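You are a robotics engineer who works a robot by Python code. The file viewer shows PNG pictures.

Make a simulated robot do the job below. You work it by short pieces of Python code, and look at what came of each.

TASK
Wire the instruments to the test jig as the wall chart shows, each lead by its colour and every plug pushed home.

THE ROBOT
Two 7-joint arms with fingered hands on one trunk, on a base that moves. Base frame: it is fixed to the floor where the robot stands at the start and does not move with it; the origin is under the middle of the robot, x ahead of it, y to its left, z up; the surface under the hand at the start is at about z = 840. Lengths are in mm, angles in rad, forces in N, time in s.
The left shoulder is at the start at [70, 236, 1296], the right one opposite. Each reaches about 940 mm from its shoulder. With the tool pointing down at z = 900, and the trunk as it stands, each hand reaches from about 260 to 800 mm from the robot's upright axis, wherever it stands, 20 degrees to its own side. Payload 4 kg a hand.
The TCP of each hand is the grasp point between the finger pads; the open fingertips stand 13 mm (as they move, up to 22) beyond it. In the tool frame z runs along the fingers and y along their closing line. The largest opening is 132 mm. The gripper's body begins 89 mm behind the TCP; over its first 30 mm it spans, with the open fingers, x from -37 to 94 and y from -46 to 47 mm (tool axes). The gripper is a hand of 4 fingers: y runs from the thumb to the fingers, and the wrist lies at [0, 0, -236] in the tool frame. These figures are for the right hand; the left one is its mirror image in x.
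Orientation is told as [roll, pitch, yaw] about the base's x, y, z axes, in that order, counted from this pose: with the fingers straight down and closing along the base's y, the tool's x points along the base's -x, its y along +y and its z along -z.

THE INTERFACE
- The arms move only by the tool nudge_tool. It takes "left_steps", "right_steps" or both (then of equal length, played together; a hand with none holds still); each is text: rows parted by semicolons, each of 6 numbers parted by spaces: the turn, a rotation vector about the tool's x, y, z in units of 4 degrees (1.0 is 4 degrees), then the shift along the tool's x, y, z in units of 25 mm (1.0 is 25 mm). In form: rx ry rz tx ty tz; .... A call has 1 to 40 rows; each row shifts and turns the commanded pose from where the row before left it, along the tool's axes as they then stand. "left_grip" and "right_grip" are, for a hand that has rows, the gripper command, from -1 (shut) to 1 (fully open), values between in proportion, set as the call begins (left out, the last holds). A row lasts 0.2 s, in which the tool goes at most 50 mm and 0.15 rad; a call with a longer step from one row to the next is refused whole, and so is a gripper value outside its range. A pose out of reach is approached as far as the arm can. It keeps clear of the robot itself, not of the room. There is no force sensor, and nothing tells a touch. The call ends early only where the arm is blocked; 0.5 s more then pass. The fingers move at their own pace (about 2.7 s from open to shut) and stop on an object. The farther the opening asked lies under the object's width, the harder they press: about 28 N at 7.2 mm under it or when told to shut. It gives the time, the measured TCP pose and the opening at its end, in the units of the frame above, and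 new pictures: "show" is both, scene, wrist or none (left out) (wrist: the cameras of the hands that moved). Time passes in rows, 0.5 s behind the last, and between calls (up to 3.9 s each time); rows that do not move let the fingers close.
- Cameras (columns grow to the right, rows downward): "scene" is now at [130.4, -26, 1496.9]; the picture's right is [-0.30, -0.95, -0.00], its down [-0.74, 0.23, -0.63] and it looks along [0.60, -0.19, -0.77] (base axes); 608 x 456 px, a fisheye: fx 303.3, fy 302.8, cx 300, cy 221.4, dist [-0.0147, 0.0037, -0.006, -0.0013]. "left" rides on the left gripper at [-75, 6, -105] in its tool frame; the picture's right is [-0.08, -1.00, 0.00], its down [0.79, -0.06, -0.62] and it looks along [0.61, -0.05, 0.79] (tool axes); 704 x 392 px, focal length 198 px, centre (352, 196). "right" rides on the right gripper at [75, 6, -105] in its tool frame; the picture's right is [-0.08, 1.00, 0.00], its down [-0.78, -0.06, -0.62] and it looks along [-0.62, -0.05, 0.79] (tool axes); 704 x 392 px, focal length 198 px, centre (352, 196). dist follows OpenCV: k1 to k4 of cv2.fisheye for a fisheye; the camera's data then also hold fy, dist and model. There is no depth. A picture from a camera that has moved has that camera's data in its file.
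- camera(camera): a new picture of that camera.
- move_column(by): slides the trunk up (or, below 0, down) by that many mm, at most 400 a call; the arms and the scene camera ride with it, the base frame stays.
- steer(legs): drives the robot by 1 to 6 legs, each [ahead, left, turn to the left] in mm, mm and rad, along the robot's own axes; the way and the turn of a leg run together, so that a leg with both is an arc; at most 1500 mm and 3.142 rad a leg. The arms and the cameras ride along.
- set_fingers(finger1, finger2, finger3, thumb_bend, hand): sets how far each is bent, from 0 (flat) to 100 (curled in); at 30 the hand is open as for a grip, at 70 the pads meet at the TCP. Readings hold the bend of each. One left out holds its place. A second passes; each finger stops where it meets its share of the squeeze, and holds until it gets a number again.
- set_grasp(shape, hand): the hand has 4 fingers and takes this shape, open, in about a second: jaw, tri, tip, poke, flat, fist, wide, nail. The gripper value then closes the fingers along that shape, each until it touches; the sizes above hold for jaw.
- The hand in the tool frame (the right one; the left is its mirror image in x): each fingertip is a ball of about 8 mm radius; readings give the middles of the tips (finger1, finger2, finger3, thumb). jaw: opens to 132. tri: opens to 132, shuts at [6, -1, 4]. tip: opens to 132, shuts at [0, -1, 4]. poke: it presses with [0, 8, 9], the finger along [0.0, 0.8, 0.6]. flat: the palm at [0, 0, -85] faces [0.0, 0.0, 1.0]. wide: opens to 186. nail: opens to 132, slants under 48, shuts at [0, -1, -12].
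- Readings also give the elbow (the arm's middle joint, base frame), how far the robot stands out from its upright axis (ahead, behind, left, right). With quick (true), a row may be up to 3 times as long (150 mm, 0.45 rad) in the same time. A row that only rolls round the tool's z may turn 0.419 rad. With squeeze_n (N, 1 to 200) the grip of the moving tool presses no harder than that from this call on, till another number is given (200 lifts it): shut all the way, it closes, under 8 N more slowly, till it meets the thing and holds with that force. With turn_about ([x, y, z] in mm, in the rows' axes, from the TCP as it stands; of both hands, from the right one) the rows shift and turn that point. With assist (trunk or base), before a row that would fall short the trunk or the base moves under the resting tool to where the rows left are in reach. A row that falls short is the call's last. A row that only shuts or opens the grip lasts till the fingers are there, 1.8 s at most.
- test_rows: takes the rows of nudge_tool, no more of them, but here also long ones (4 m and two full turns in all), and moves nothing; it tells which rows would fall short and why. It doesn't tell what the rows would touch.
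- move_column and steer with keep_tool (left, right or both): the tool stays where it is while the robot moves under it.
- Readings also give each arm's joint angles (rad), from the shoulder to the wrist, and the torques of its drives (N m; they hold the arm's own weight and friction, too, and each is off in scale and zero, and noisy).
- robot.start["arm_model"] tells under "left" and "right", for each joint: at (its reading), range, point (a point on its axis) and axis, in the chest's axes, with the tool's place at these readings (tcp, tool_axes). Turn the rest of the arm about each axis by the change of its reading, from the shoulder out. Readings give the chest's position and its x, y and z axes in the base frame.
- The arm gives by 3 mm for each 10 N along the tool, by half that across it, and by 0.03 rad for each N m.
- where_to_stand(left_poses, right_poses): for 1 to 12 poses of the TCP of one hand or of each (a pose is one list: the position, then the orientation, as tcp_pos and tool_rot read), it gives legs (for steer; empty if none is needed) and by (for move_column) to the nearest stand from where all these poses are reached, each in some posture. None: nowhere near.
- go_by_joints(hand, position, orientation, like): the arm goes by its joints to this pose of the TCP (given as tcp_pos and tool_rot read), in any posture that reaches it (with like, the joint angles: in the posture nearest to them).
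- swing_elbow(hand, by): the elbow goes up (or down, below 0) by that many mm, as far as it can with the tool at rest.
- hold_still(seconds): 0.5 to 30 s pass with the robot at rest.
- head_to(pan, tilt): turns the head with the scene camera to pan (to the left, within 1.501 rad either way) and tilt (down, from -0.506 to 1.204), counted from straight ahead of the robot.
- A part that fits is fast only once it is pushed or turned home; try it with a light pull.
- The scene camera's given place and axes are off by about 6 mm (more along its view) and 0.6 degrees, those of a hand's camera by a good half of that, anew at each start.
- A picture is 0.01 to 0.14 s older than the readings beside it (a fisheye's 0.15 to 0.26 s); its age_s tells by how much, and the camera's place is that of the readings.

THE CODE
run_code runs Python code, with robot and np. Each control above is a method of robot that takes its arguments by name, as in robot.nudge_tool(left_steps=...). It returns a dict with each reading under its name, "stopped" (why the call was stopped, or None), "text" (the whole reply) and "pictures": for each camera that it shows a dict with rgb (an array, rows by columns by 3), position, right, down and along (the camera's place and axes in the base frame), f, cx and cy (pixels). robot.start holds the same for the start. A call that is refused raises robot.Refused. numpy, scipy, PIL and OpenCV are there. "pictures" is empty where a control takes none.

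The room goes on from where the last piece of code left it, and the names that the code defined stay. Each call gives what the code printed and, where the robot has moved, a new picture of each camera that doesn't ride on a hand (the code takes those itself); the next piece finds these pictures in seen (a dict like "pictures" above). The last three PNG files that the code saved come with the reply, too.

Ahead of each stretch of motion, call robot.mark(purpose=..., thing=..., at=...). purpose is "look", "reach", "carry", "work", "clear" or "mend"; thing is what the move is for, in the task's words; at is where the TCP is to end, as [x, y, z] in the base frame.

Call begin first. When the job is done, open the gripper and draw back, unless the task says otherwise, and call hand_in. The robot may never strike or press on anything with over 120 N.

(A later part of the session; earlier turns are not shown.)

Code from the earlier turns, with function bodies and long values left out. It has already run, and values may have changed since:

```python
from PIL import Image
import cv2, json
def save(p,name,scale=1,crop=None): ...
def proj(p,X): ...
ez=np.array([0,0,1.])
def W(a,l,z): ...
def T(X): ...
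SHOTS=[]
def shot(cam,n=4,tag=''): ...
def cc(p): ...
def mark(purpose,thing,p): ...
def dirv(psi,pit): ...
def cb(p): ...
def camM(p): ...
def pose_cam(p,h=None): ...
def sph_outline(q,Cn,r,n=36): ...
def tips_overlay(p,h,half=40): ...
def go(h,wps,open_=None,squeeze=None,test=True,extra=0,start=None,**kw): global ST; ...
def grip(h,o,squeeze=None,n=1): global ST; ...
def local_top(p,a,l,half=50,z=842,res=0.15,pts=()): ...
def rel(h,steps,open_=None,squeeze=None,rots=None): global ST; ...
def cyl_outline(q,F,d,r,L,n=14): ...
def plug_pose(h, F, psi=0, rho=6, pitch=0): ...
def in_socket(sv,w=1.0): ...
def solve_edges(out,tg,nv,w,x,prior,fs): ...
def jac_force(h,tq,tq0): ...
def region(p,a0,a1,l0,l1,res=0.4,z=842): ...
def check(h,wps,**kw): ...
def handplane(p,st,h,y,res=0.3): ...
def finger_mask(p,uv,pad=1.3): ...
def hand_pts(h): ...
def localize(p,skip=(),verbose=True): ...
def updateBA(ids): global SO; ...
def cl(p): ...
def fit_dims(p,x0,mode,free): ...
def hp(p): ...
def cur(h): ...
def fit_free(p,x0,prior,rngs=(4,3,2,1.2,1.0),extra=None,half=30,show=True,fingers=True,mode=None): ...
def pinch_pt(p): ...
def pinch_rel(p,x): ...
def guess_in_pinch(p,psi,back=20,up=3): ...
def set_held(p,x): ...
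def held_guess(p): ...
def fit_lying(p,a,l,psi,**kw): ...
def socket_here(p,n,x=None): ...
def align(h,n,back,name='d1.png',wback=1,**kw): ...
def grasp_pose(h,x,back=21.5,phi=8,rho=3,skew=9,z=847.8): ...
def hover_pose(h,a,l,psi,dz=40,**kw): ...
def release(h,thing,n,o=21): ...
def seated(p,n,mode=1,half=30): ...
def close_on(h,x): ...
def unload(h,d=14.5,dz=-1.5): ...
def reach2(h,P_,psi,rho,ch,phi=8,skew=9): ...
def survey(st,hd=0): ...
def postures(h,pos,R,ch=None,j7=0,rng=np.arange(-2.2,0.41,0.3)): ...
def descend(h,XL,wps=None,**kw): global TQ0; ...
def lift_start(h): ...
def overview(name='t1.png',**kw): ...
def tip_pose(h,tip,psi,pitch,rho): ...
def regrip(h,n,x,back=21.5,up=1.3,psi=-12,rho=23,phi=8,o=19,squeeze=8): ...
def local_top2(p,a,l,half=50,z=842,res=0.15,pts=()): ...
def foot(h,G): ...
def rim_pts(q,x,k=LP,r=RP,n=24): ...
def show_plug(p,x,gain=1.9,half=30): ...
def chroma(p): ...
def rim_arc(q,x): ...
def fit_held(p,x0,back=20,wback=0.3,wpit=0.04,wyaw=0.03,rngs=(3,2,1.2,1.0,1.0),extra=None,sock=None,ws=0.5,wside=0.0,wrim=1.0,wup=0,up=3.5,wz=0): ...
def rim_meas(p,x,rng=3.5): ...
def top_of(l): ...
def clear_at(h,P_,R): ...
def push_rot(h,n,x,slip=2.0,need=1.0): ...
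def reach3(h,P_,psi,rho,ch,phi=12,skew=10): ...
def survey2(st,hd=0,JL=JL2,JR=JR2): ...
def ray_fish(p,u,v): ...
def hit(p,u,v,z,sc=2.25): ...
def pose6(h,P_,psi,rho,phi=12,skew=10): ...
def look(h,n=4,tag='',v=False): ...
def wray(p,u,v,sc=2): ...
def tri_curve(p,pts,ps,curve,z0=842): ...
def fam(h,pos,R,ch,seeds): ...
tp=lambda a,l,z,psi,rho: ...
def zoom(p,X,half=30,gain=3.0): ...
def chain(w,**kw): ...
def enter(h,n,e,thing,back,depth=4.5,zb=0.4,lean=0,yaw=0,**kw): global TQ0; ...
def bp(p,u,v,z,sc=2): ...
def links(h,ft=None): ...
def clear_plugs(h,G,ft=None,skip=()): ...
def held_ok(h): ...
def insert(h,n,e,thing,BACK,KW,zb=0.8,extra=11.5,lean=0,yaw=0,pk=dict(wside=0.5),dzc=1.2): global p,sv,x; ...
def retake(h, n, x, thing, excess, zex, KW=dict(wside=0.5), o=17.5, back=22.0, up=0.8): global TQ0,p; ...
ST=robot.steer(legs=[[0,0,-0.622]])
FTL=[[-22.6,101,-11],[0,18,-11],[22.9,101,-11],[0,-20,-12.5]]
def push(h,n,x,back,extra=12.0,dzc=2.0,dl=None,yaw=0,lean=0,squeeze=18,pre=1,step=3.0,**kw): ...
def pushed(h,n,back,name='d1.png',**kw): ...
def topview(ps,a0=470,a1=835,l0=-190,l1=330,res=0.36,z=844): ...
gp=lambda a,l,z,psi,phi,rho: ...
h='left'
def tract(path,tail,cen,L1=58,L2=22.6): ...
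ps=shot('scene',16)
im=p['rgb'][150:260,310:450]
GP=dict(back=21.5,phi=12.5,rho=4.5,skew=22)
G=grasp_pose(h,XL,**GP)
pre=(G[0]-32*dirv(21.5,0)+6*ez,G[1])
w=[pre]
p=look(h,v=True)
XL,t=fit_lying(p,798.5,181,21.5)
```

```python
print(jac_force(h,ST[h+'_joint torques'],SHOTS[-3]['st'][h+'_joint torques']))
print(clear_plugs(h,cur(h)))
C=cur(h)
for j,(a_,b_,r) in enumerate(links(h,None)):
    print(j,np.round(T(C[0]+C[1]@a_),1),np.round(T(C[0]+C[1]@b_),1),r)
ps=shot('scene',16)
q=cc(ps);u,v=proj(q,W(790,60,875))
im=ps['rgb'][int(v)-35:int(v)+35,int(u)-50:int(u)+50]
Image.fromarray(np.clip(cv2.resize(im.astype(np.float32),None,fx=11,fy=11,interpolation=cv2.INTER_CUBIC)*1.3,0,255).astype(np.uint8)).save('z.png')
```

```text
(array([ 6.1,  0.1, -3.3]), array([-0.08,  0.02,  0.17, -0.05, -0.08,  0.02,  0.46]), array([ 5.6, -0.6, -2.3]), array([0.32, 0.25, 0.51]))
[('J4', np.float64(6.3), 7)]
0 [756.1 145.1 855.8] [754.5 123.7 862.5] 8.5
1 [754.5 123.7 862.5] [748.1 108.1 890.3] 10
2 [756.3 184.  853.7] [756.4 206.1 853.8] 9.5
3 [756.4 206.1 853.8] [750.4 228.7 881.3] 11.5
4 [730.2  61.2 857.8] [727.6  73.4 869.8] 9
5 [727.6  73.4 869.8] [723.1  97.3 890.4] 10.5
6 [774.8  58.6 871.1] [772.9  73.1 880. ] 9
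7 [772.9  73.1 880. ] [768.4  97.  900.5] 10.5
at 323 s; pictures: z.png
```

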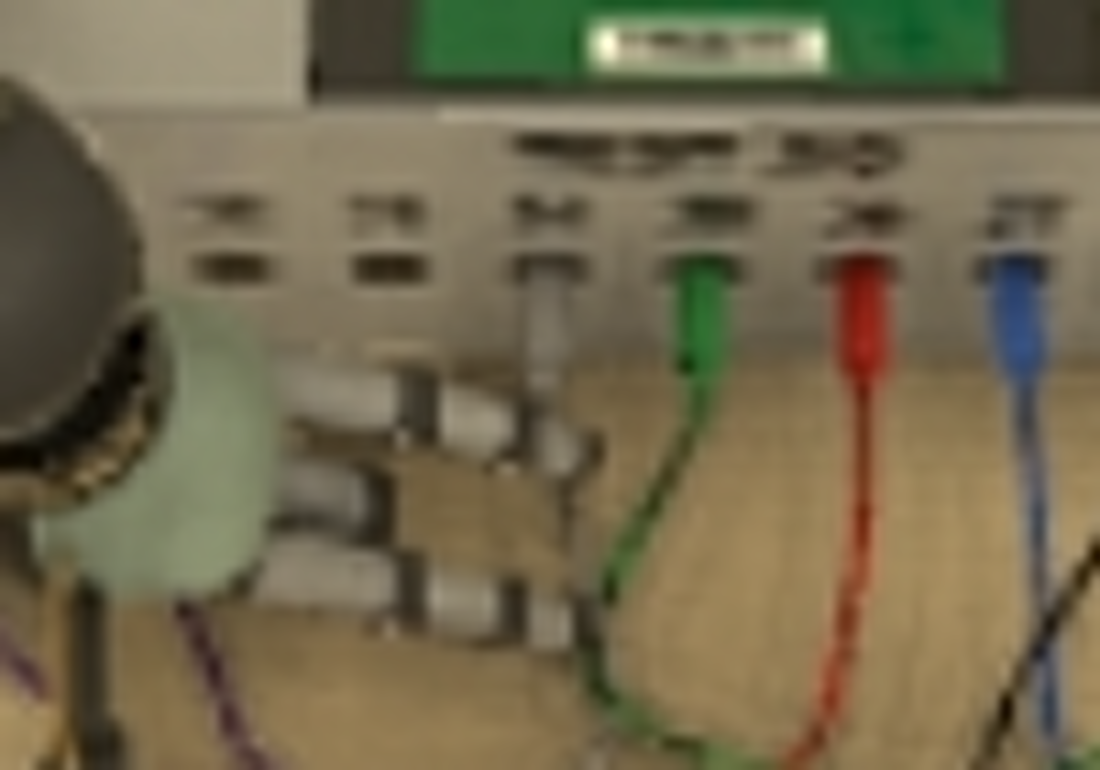

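```python
GP=dict(back=21.8,phi=12.5,rho=4.0,skew=24.3)
G=grasp_pose(h,XL,**GP)
w=[gp(759.5,173.5,850.3,-0.2,12.5,4),gp(775,178,848.5,-0.2,12.5,4),G]
for Q in w: print(clear_plugs(h,Q,FTL),[(round(a,1),b) for a,b in clear_at(h,*Q)[:2]])
C=cur(h);st=(0.25*C[0]+0.75*pre[0],pre[1])
TQ0=SHOTS[-3]['st'][h+'_joint torques']
go(h,w,v=9,acc=5,start=st)
print('force',jac_force(h,ST[h+'_joint torques'],TQ0))
p=look(h,v=True);save(p,'w.png',2)
x,t=fit_lying(p,798.5,183.5,24);Image.fromarray(t).save('d0.png');print('pinch',pinch_rel(p,x),T(pinch_pt(p)[0]))
```

```text
[('J4', np.float64(9.4), 7)] [(np.float64(36.5), 2), (np.float64(37.0), 7)]
[('J4', np.float64(9.1), 7)] [(np.float64(21.0), 2), (np.float64(21.5), 7)]
[('J4', np.float64(10.7), 7)] [(np.float64(5.3), 2), (np.float64(5.8), 7)]
left t=324.4 stop None tcp [778.9 173.9 839.7] open 20.4 q [ 1.06  0.45 -1.75  1.31 -0.8  -0.42  0.64] chestz 1443.8
  rows 6 err [-14.1  -5.6   2.4] [-0.0091 -0.0138 -0.0801] tips [[0.7, 18.6, -11.4], [-0.5, -18.9, -13.3]]
force (array([ 29.2,   3.7, -11.8]), array([-0.5 ,  0.29,  1.05, -0.33, -0.24,  0.63,  2.4 ]), array([27.9,  1.2, -8. ]), array([0.67, 1.62, 2.39]))
loc ['P12', 'P5', 'GND', 'J1', 'J2'] [-0.12  0.79 -0.37] [-0.002  -0.0002 -0.0005] rms 1.71
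plug [810.64, 188.8, 846.2, 23.8, -0.0] tip [823.5 194.4 846.2] res 0.10 med 0.04 n 43
pinch [37.14164768 -0.61946762  4.54679756] [776.24443714 174.75187302 850.67164382]
at 324 s; pictures: scene, w.png, d0.png
```

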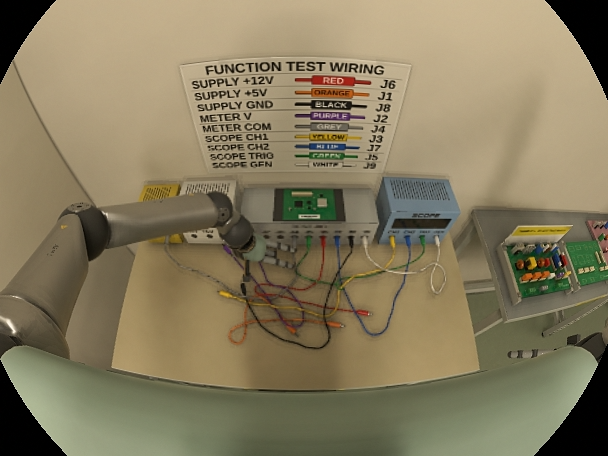

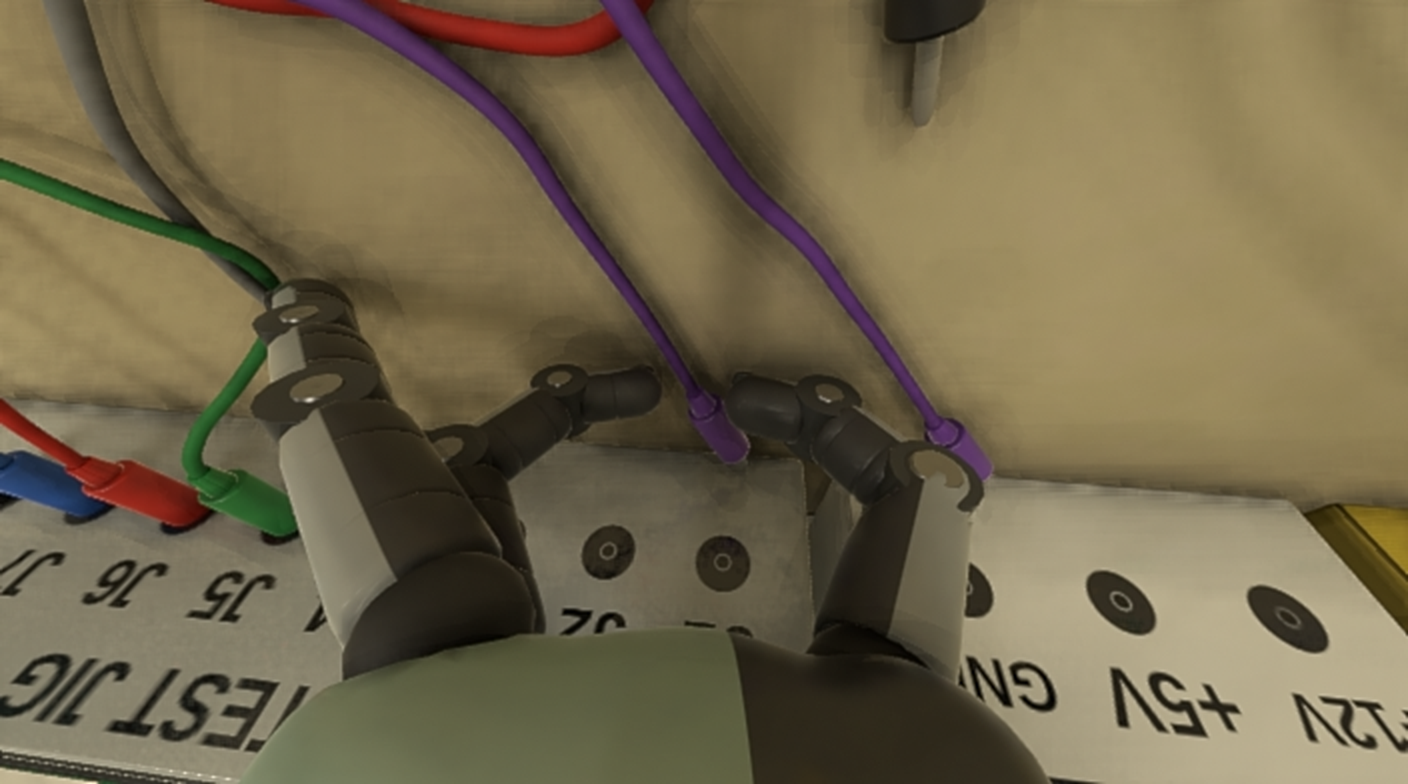

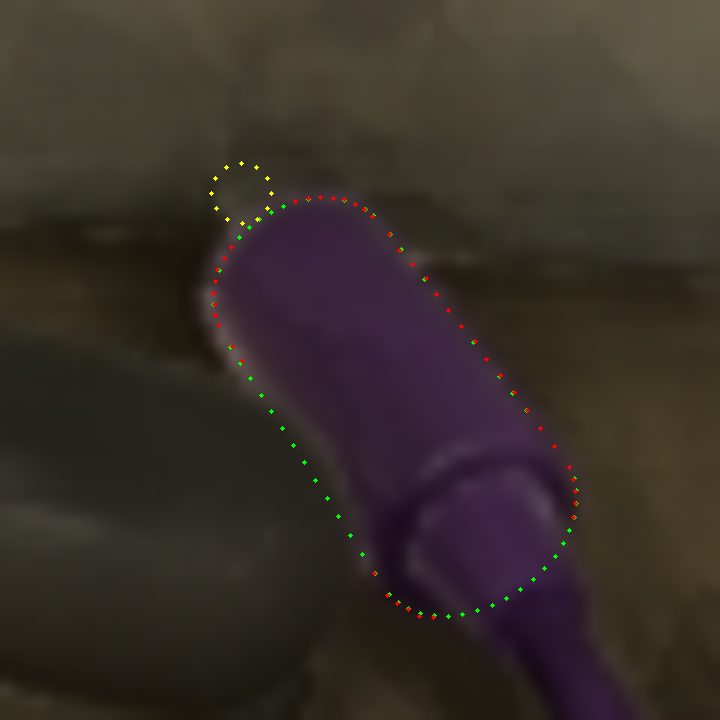

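```python
C=cur(h)
for j,(a_,b_,r) in enumerate(links(h,None)):
    print(j,np.round(T(C[0]+C[1]@a_),1),np.round(T(C[0]+C[1]@b_),1),r)
ps=shot('scene',16)
q=cc(ps);u,v=proj(q,W(790,60,875))
im=ps['rgb'][int(v)-25:int(v)+25,int(u)-35:int(u)+35]
Image.fromarray(np.clip(cv2.resize(im.astype(np.float32),None,fx=15,fy=15,interpolation=cv2.INTER_CUBIC)*1.3,0,255).astype(np.uint8)).save('z.png')
print(ST[h+'_fingertips'],ST[h+'_bend'])
```

```text
0 [774.6 156.3 850.4] [771.6 134.9 857. ] 8.5
1 [771.6 134.9 857. ] [764.1 119.7 884.7] 10
2 [776.1 193.8 849. ] [777.6 215.9 849.2] 9.5
3 [777.6 215.9 849.2] [772.5 238.6 876.7] 11.5
4 [743.8  74.1 851.9] [741.7  86.3 863.9] 9
5 [741.7  86.3 863.9] [738.5 110.4 884.5] 10.5
6 [787.4  67.  867.9] [786.9  83.3 874.6] 9
7 [786.9  83.3 874.6] [783.6 107.4 895.2] 10.5
[[-23.6, 103.0, -11.7], [0.7, 18.6, -11.4], [22.9, 107.6, -16.8], [-0.5, -18.9, -13.3]] [1.0, 69.0, 0.0, 53.0]
at 324 s; pictures: z.png
```

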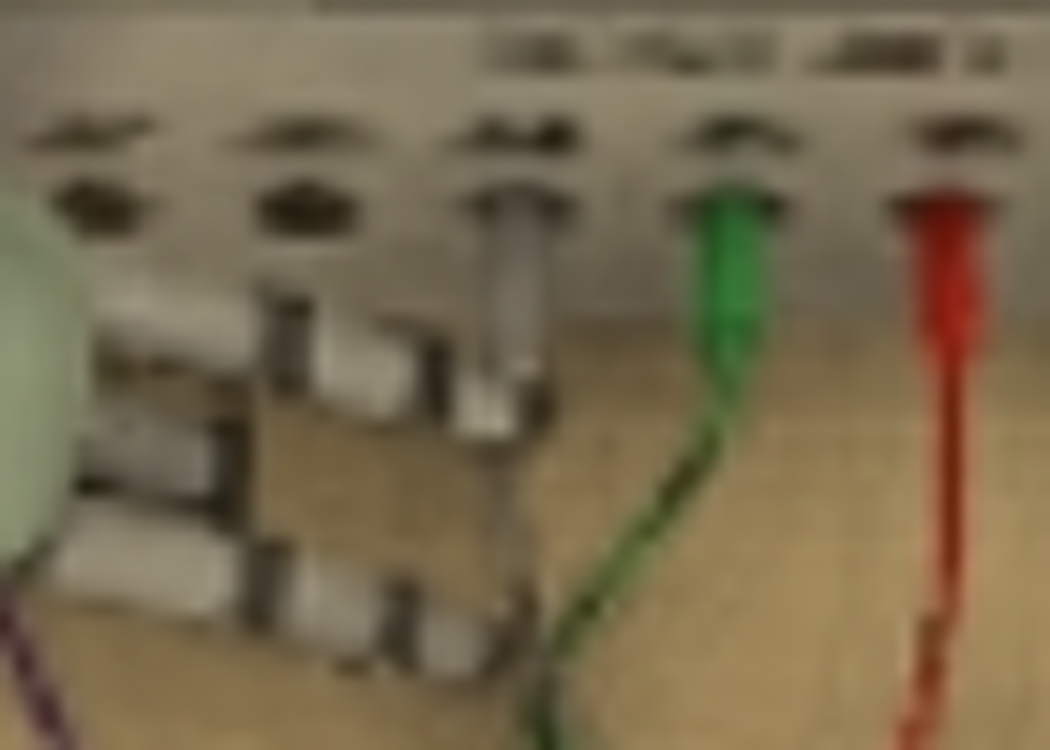

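```python
G1=gp(767.5,169.7,847.8,-9,11,3.8)
mark('mend','purple lead',G1[0])
go(h,[G1],v=12,acc=7,start=G)
print('force',jac_force(h,ST[h+'_joint torques'],TQ0),ST[h+'_fingertips'],ST[h+'_bend'])
p=look(h,v=True)
x,t=fit_lying(p,798.5,183.5,24);print('pinch',pinch_rel(p,x),T(pinch_pt(p)[0]))
pr=pinch_rel(p,x)
if 40<pr[0]<54 and abs(pr[1])<4 and pr[2]<5.5:
    rel(h,[(0,0,0)]*4,open_=0,squeeze=6);print(ST[h+'_bend'],ST[h+'_opening'])
    p=look(h,v=True)
save(p,'w.png',2)
```

```text
left t=325.7 stop None tcp [771.6 166.1 840.9] open 21.0 q [ 1.08  0.45 -1.78  1.34 -0.82 -0.38  0.62] chestz 1446.4
  rows 4 err [ 2.1 -4.1  4.5] [-0.0214 -0.0091  0.0035] tips [[0.7, 18.6, -11.4], [0.3, -20.6, -11.4]]
force (array([ 1.4,  2.5, -9.1]), array([ 0.13, -0.36, -0.11, -0.2 , -0.49, -0.24,  0.01]), array([ 2.4,  1. , -8.8]), array([0.97, 0.58, 0.15])) [[-23.6, 103.0, -11.7], [0.7, 18.6, -11.4], [23.0, 98.8, -8.1], [0.3, -20.6, -11.4]] [1.0, 69.0, 5.0, 53.0]
loc ['P12', 'P5', 'GND', 'J1', 'J2', 'J3'] [0.6  1.8  0.46] [-0.0028 -0.001   0.0005] rms 2.41
plug [810.96, 188.75, 846.2, 24.03, -0.0] tip [823.7 194.5 846.2] res 0.08 med 0.03 n 39
pinch [45.83034474  3.40360781  6.27222504] [770.21195618 167.59740472 852.79563456]
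at 326 s; pictures: scene, w.png
```

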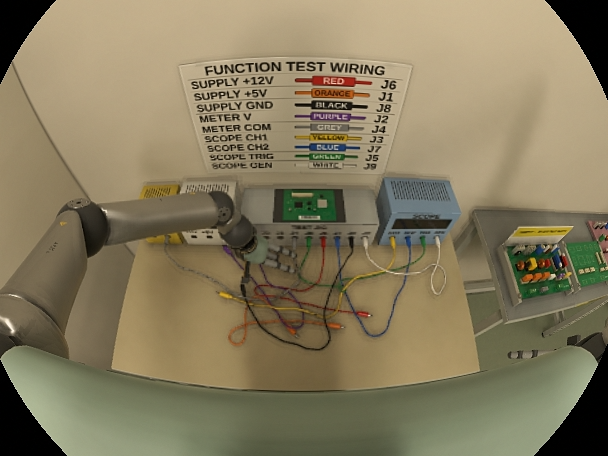

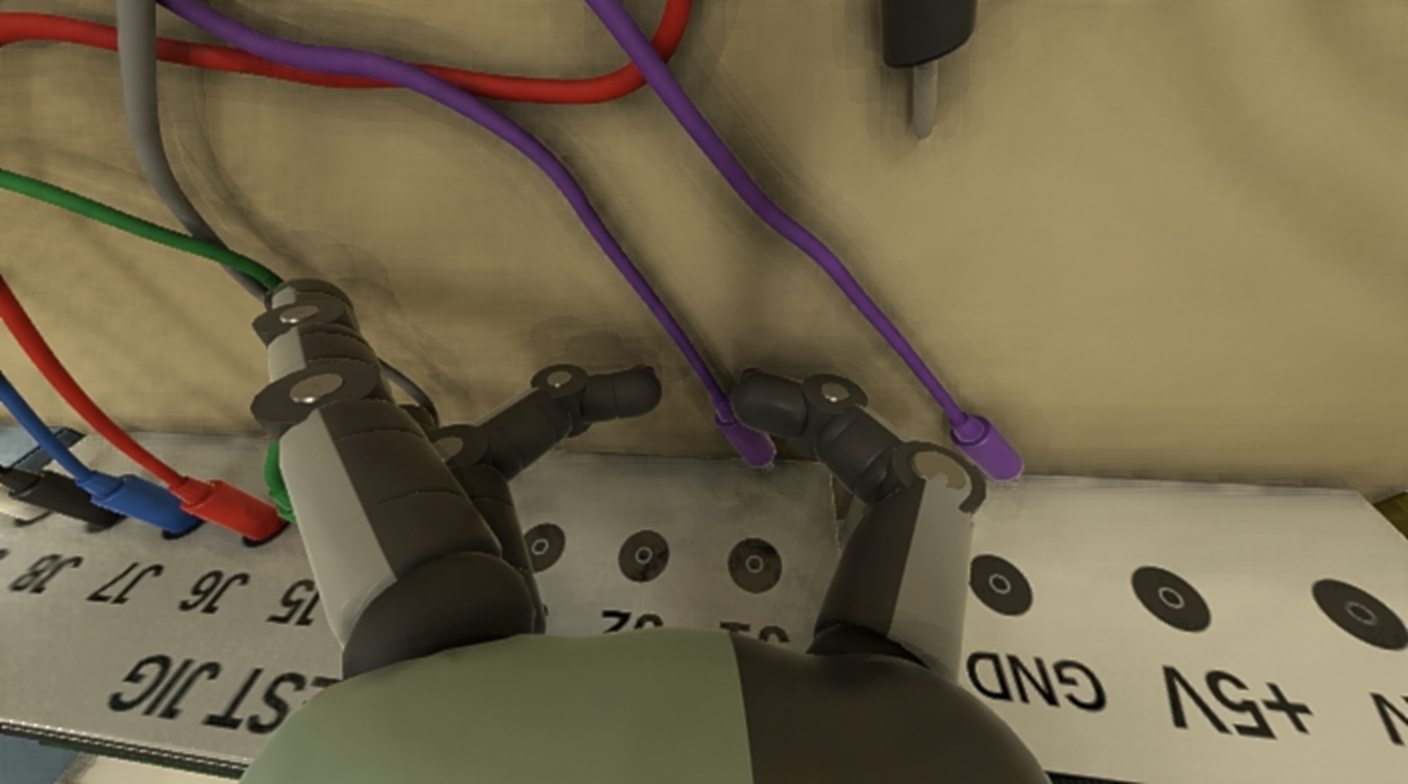

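```python
C=cur(h);foot(h,C)
for j,(a_,b_,r) in enumerate(links(h,None)):
    print(j,np.round(T(C[0]+C[1]@a_),1),np.round(T(C[0]+C[1]@b_),1),r)
Image.fromarray(local_top2(p,760,130,90,844,0.2,pts=foot(h,C))).save('l.png')
ps=shot('scene',16)
q=cc(ps);u,v=proj(q,W(770,60,860))
im=ps['rgb'][int(v)-25:int(v)+25,int(u)-35:int(u)+35]
Image.fromarray(np.clip(cv2.resize(im.astype(np.float32),None,fx=15,fy=15,interpolation=cv2.INTER_CUBIC)*1.3,0,255).astype(np.uint8)).save('z.png')
```

```text
0 [730.4  68.8 856.5] under 8.0
1 [766.9 148.6 853.7] under 5.2
2 [776.9  66.3 862.1] under 13.6
3 [772.5 187.2 850.2] under 1.7
13 [775.5 209.1 850.2] under 0.2
15 [762.6 127.5 860.5] under 12.0
0 [766.9 148.6 853.7] [762.6 127.5 860.5] 8.5
1 [762.6 127.5 860.5] [754.8 113.  888.5] 10
2 [772.5 187.2 850.2] [775.5 209.1 850.2] 9.5
3 [775.5 209.1 850.2] [772.9 232.3 877.6] 11.5
4 [730.4  68.8 856.5] [729.5  81.2 868.5] 9
5 [729.5  81.2 868.5] [728.6 105.5 889. ] 10.5
6 [776.9  66.3 862.1] [774.7  75.  878. ] 9
7 [774.7  75.  878. ] [773.8  99.3 898.5] 10.5
0 [730.4  68.8 856.5] under 8.0
1 [766.9 148.6 853.7] under 5.2
2 [776.9  66.3 862.1] under 13.6
3 [772.5 187.2 850.2] under 1.7
13 [775.5 209.1 850.2] under 0.2
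15 [762.6 127.5 860.5] under 12.0
at 326 s; pictures: l.png, z.png
```

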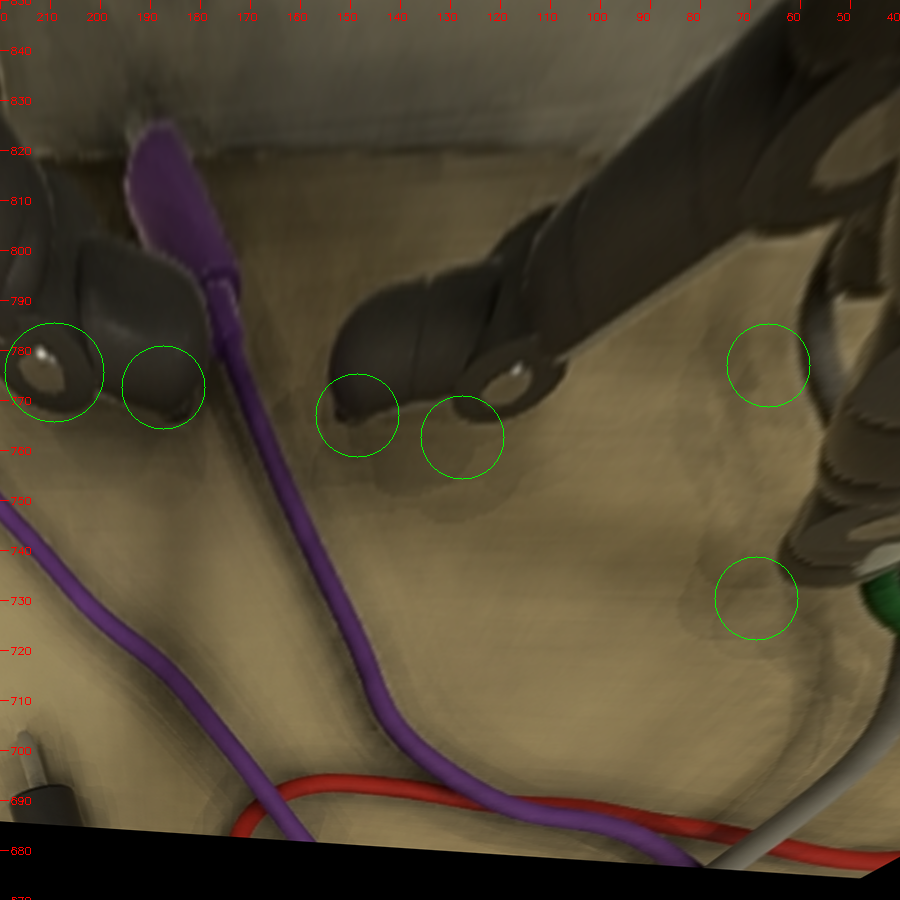

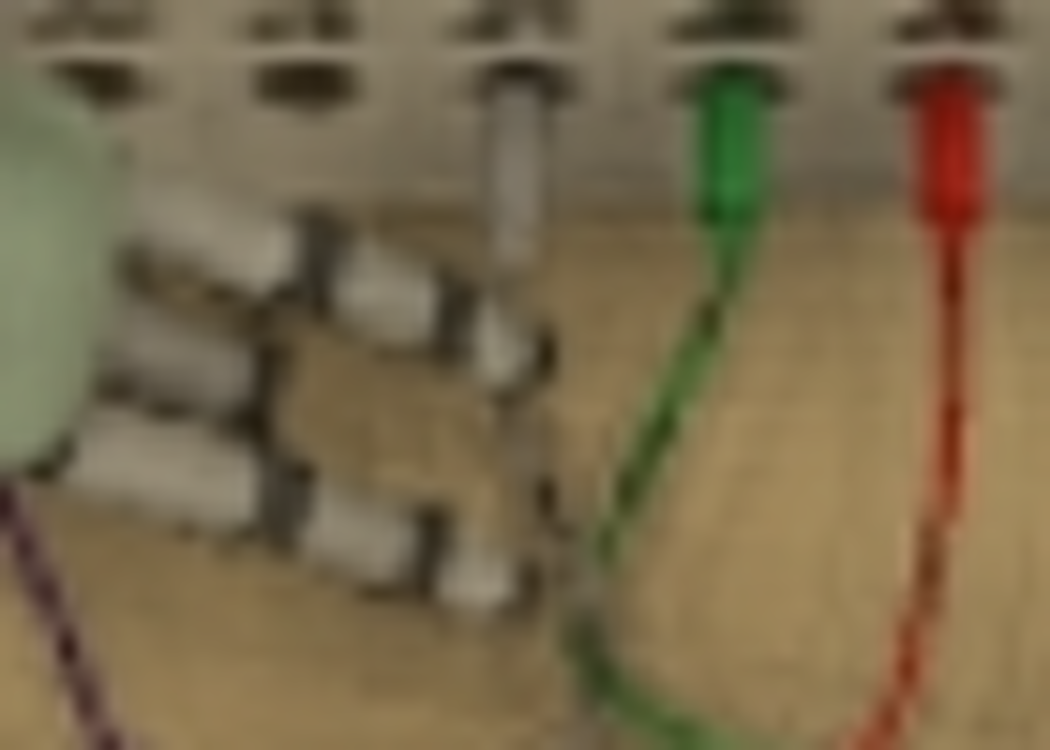

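```python
rel(h,[(-4,0.5,-0.3)]+[(0,0,0)]*4,open_=0,squeeze=6);print(ST[h+'_bend'],ST[h+'_opening'],ST[h+'_fingertips'])
print('force',jac_force(h,ST[h+'_joint torques'],TQ0))
p=look(h,v=True);save(p,'w.png',2)
x,t=fit_lying(p,798.5,183.5,18);print('pinch',pinch_rel(p,x),T(pinch_pt(p)[0]));Image.fromarray(t).save('d0.png')
foot(h,cur(h))
```

```text
left t=327.2 stop None tcp [766.6 168.7 838.9] open 0.3 q [ 1.08  0.44 -1.78  1.34 -0.84 -0.4   0.64] chestz 1446.3
  asked [-4.   0.5 -0.3] moved [-3.3  2.1 -1.1] turned [1.12 0.19 0.65] tips [[0.4, 5.3, -9.0], [1.1, -10.5, -10.9]] tq [14.06, 0.33, 6.41, 2.78, 0.11, 0.18, -0.29]
[1.0, 75.0, 0.0, 87.0] 0.3 [[-23.6, 103.0, -11.7], [0.4, 5.3, -9.0], [22.4, 105.7, -15.2], [1.1, -10.5, -10.9]]
force (array([ 0.9, -2. , -8.6]), array([ 0.42, -0.62, -0.51, -0.41, -0.67,  0.03, -0.19]), array([ 4. , -3.9, -9.2]), array([ 1.2 ,  1.32, -0.23]))
loc ['P12', 'P5', 'GND', 'J1', 'J2'] [-0.19  0.93 -0.67] [-0.0036  0.0002  0.0023] rms 2.03
plug [811.08, 186.98, 846.2, 26.35, -0.0] tip [823.6 193.2 846.2] res 0.11 med 0.05 n 42
pinch [46.01116762 -5.52537328  3.87911545] [767.25006675 171.7983904  849.57251157]
0 [728.3  71.  853.4] under 4.9
1 [765.7 164.2 848.4] under -0.1
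3 [768.2 179.9 849.2] under 0.7
6 [727.9  83.1 865.7] under 15.7
13 [770.9 201.9 849.5] under -0.5
15 [761.7 143.  854.9] under 6.4
at 327 s; pictures: scene, w.png, d0.png
```

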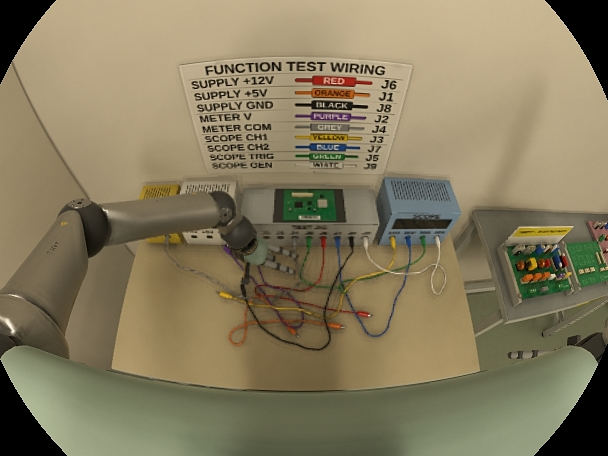

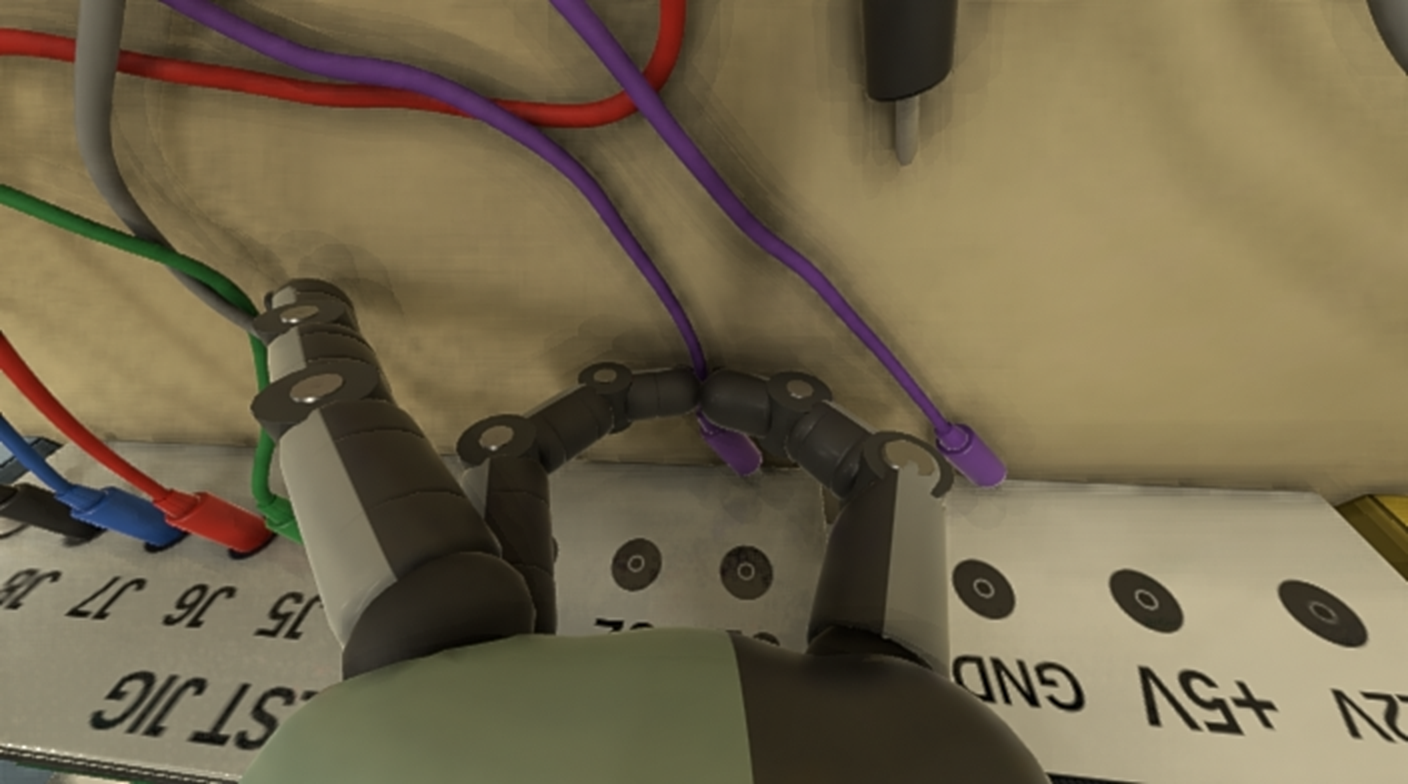

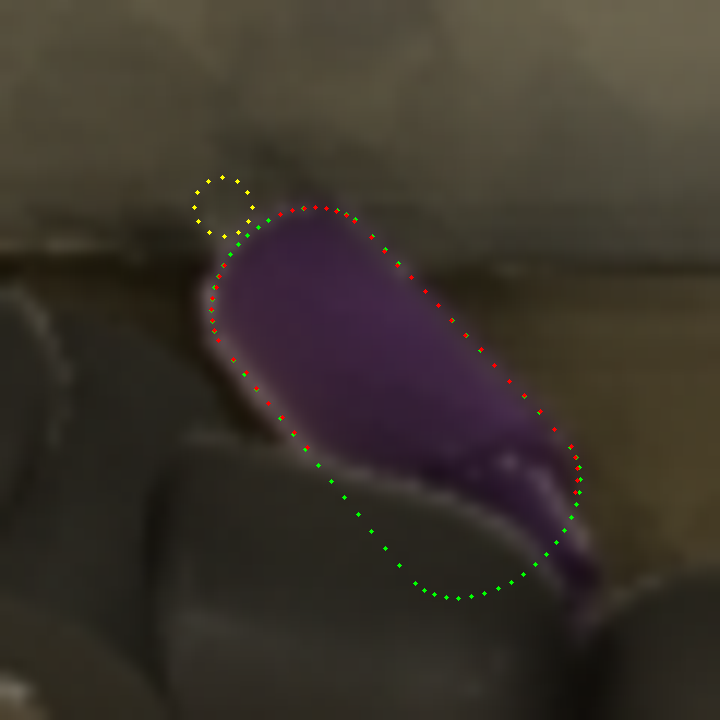

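```python
mark('mend','purple plug',gp(731,190,849,-9,11,3.8)[0])
rel(h,[(-2,0.3,1.5),(-6,1,0.5),(-7.5,2.5,0),(-7.5,4.5,0),(-7,5,0),(-5,4,0),(-2,1.7,-0.5)])
print('force',jac_force(h,ST[h+'_joint torques'],TQ0),ST[h+'_bend'])
p=look(h,v=True);save(p,'w.png',2)
print(T(pinch_pt(p)[0]))
x,t=fit_lying(p,767,184,0);print('pinch',pinch_rel(p,x));Image.fromarray(t).save('d0.png')
Image.fromarray(local_top2(p,750,200,80,844,0.2,pts=foot(h,cur(h)))).save('l.png')
```

```text
left t=329.1 stop None tcp [730.3 185.  840.2] open 0.3 q [ 1.05  0.55 -1.78  1.5  -0.82 -0.47  0.66] chestz 1446.3
  asked [-37.   19.    1.5] moved [-38.3  16.2   1.1] turned [-0.17  0.2   0.11] tips [[-0.4, 4.8, -9.5], [-0.1, -10.6, -11.4]] tq [12.79, 2.86, 5.76, 3.15, -0.63, -0.14, -0.45]
force (array([-3.1,  1.6, -5.3]), array([-0.18,  0.02,  0.25,  0.05, -0.09, -0.29, -0.35]), array([-3.4,  1.8, -5.5]), array([-0.03, -0.34, -0.13])) [14.0, 76.0, 24.0, 88.0]
loc ['P12', 'P5', 'J1', 'J2'] [ 0.89  1.13 -0.28] [-0.0023 -0.0004  0.0011] rms 1.53
[729.89832232 189.38047118 850.89841916]
plug [777.11, 182.47, 846.2, -8.22, -0.0] tip [791.  180.5 846.2] res 0.11 med 0.03 n 46
pinch [47.71068119  0.27886986  4.69071622]
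0 [695.5  99.6 845.3] under -3.2
1 [727.6 182.1 849.6] under 1.1
2 [742.3 103.2 848.6] under 0.1
3 [729.7 197.5 850.3] under 1.8
13 [732.3 219.4 850.5] under 0.5
15 [723.7 160.9 856.2] under 7.7
at 329 s; pictures: scene, w.png, d0.png, l.png
```

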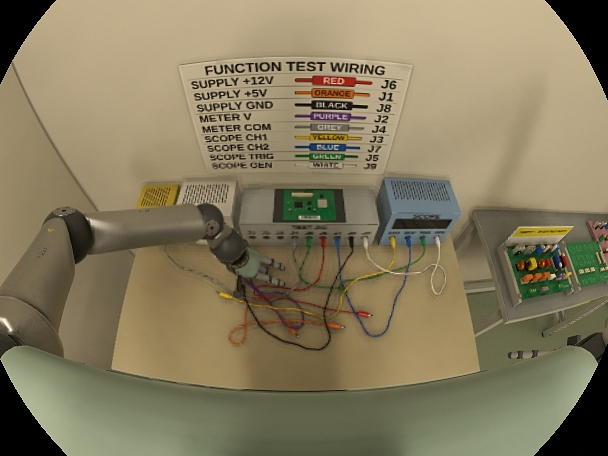

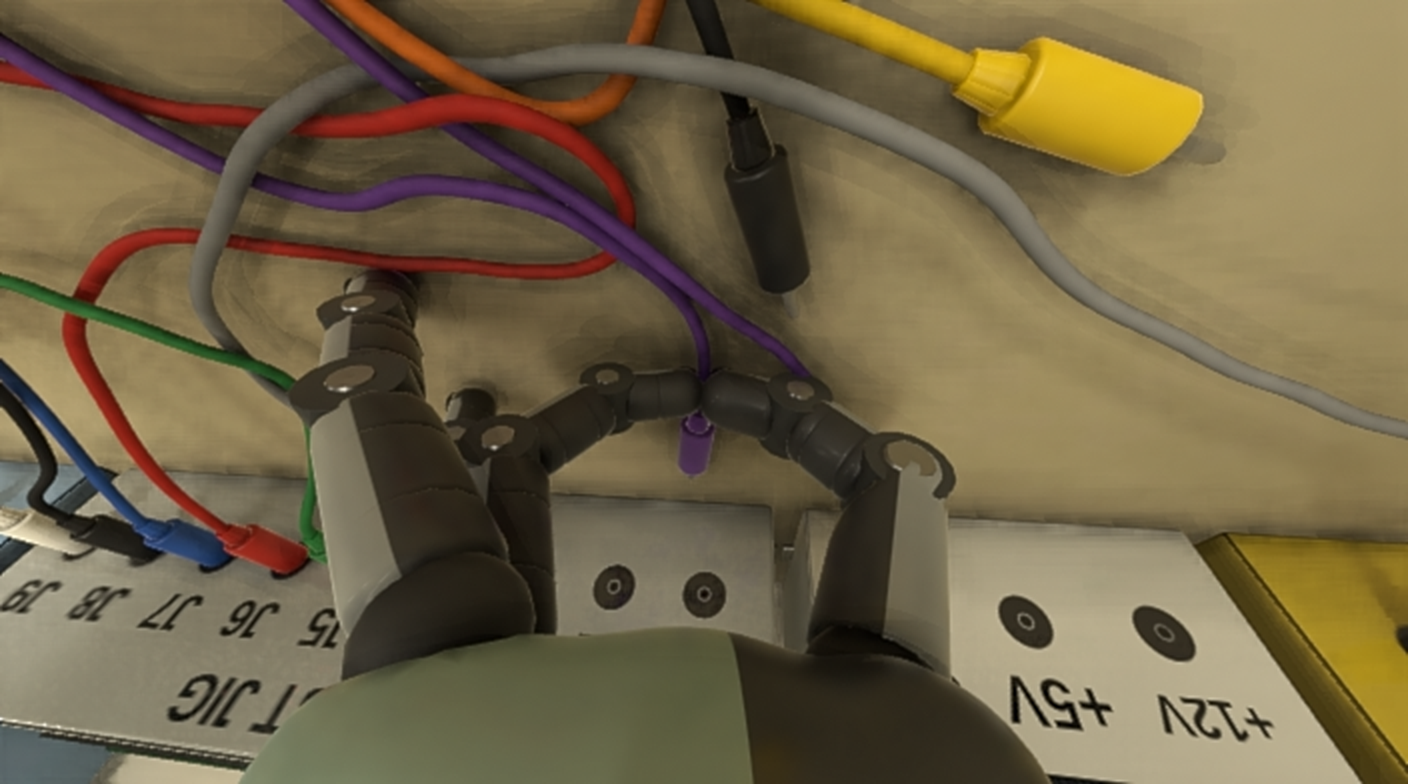

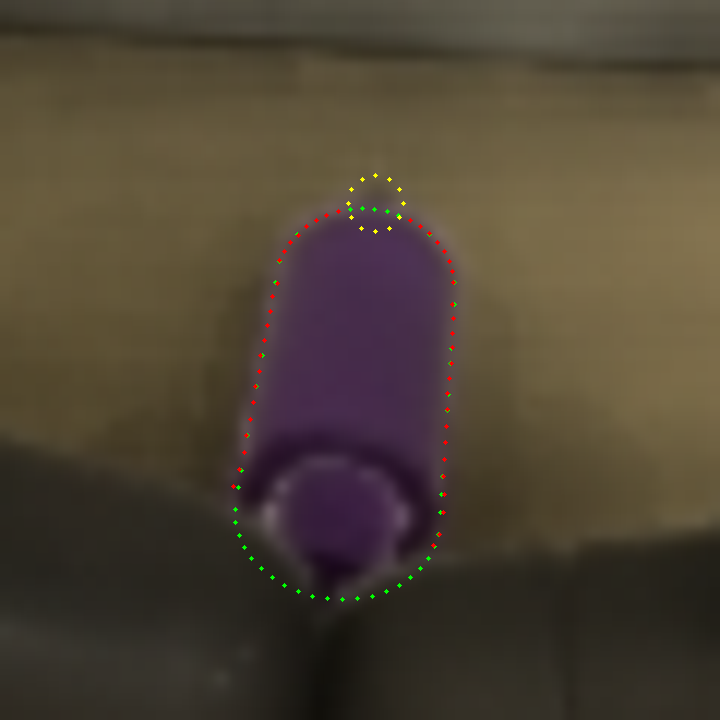

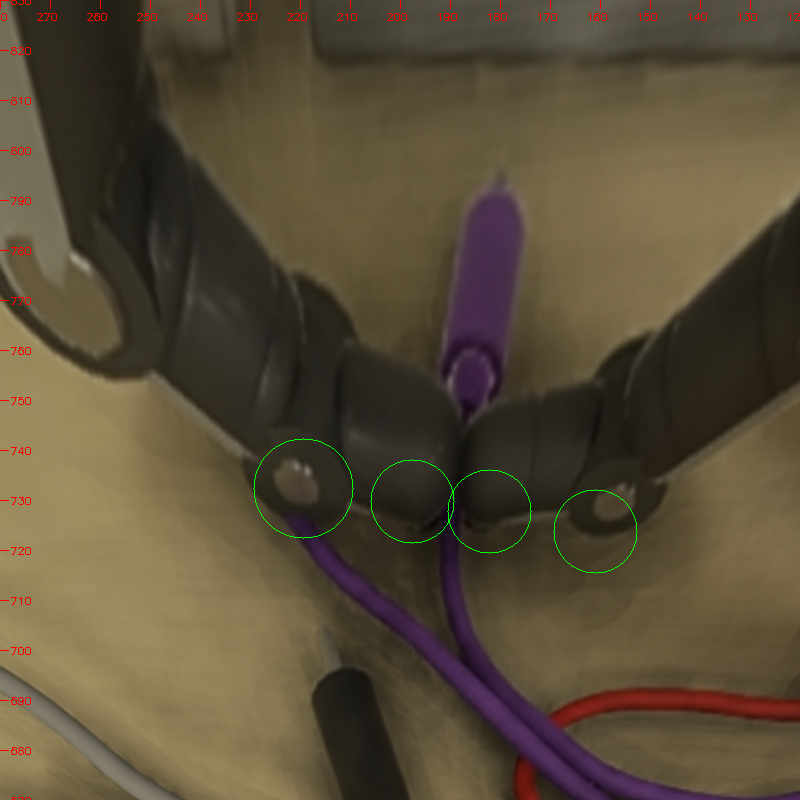

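```python
rel(h,[(0,0,0)]*3,open_=21)
print('force',jac_force(h,ST[h+'_joint torques'],TQ0),ST[h+'_bend'])
p=look(h,v=True);save(p,'w.png',2)
print(T(pinch_pt(p)[0]))
XL,t=fit_lying(p,765,184,-5);print('pinch',pinch_rel(p,XL));Image.fromarray(t).save('d0.png')
Image.fromarray(local_top2(p,750,200,80,844,0.2,pts=foot(h,cur(h)))).save('l.png')
```

```text
left t=330.7 stop None tcp [727.7 187.4 839. ] open 22.0 q [ 1.05  0.54 -1.79  1.5  -0.83 -0.48  0.66] chestz 1446.2
  asked [0. 0. 0.] moved [-4.4  0.4 -2.6] turned [ 1.1   0.04 -0.69] tips [[0.3, 19.1, -11.0], [-0.5, -20.4, -12.4]] tq [15.84, 2.19, 8.07, 2.78, 0.3, -0.31, -0.12]
force (array([ 0.4,  0.4, -3.1]), array([-0.17, -0.01,  0.31, -0.09, -0.23, -0.07, -0.02]), array([ 0.6, -0.1, -2.8]), array([0.25, 0.29, 0.15])) [2.0, 69.0, 1.0, 52.0]
loc ['P12', 'P5', 'J1', 'J2', 'J3'] [1.22 1.69 0.45] [-0.0043 -0.0014  0.0001] rms 1.43
[726.35109693 188.83216238 850.39244039]
plug [772.87, 182.96, 846.2, -4.61, 0.0] tip [786.8 181.8 846.2] res 0.52 med 0.15 n 22
pinch [46.83856328 -1.8425874   4.31972752]
0 [687.7  91.7 849.2] under 0.7
1 [722.9 169.6 850.1] under 1.6
2 [732.1  84.7 861.4] under 12.9
3 [727.7 208.8 848.8] under 0.3
6 [686.9 102.1 863.9] under 13.9
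13 [730.5 230.7 849.3] under -0.7
15 [718.7 148.4 856.4] under 7.9
at 331 s; pictures: scene, w.png, d0.png, l.png
```

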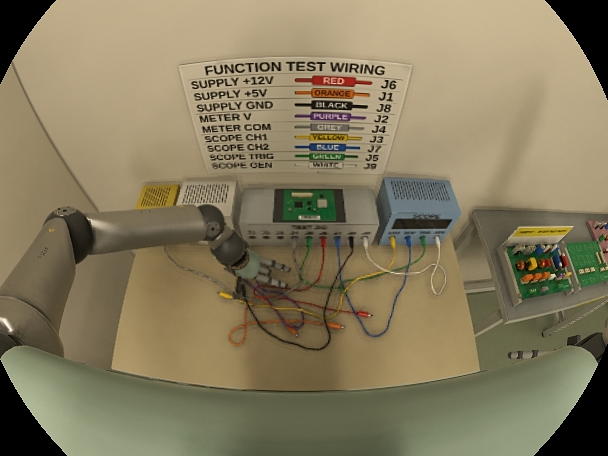

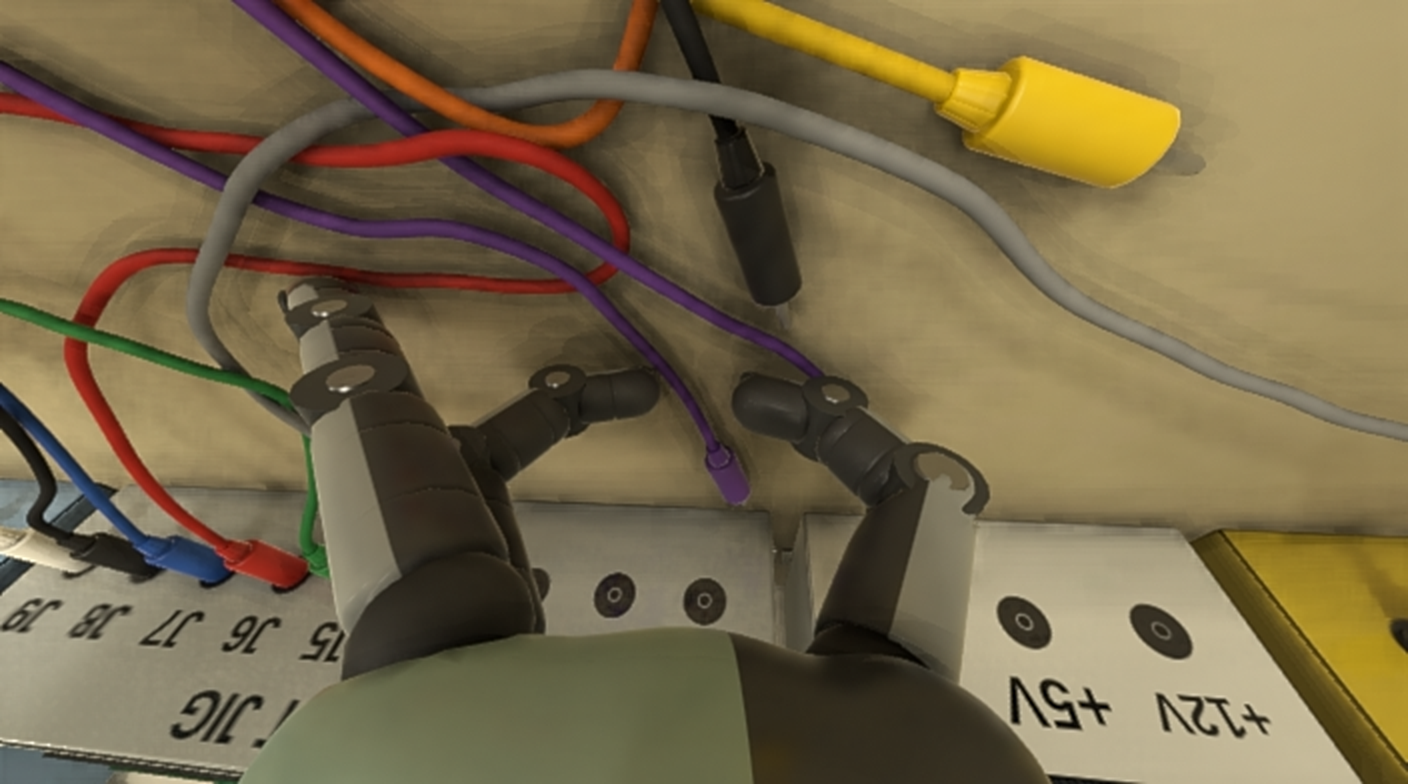

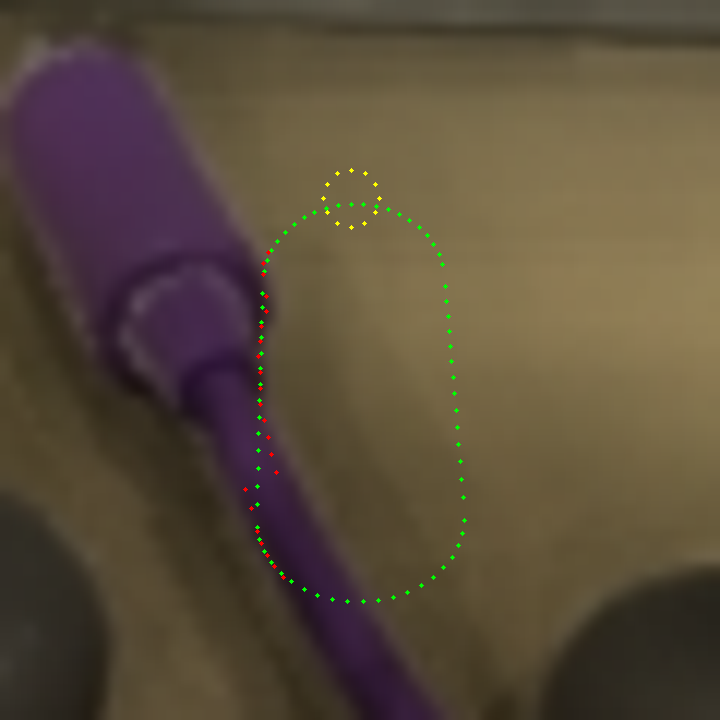

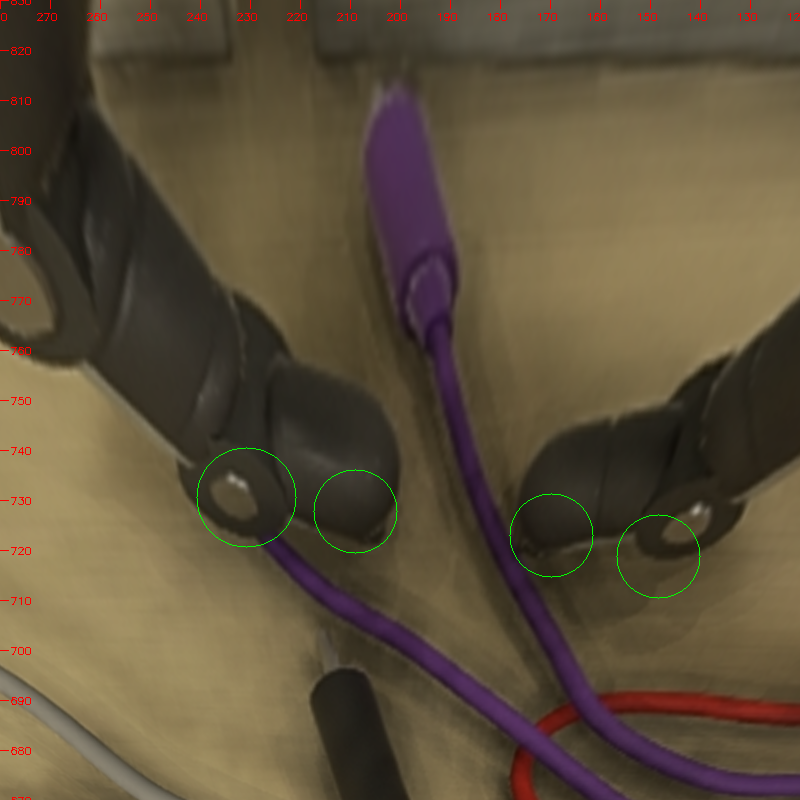

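```python
XL,t=fit_lying(p,781,197,13);print('pinch',pinch_rel(p,XL));Image.fromarray(t).save('d0.png')
for sk in (10,12,14):
    G=grasp_pose(h,XL,back=21.8,phi=13,rho=4.5,skew=sk)
    print(sk,clear_plugs(h,G),[(round(a,1),b) for a,b in clear_at(h,*G)[:3]])
foot(h,G)
```

```text
plug [794.14, 201.1, 846.2, 13.58, -0.0] tip [807.7 204.4 846.2] res 0.07 med 0.03 n 54
pinch [68.76999646 -3.68638541  4.45789022]
10 [('J4', np.float64(23.2), 6)] [(np.float64(16.0), 2), (np.float64(17.8), 7), (np.float64(23.4), 5)]
12 [('J4', np.float64(22.5), 6)] [(np.float64(19.5), 2), (np.float64(20.9), 7), (np.float64(25.7), 5)]
14 [('J4', np.float64(22.2), 6)] [(np.float64(23.1), 2), (np.float64(24.1), 7), (np.float64(28.1), 5)]
0 [748.5  94.  847.6] under -0.9
1 [772.2 176.2 848. ] under -0.5
2 [793.1  93.7 861.1] under 12.6
3 [771.4 215.7 846.1] under -2.4
6 [745.8 104.4 862.1] under 12.1
13 [771.1 237.8 846.3] under -3.7
15 [770.9 154.7 854.6] under 6.1
at 331 s; pictures: d0.png
```

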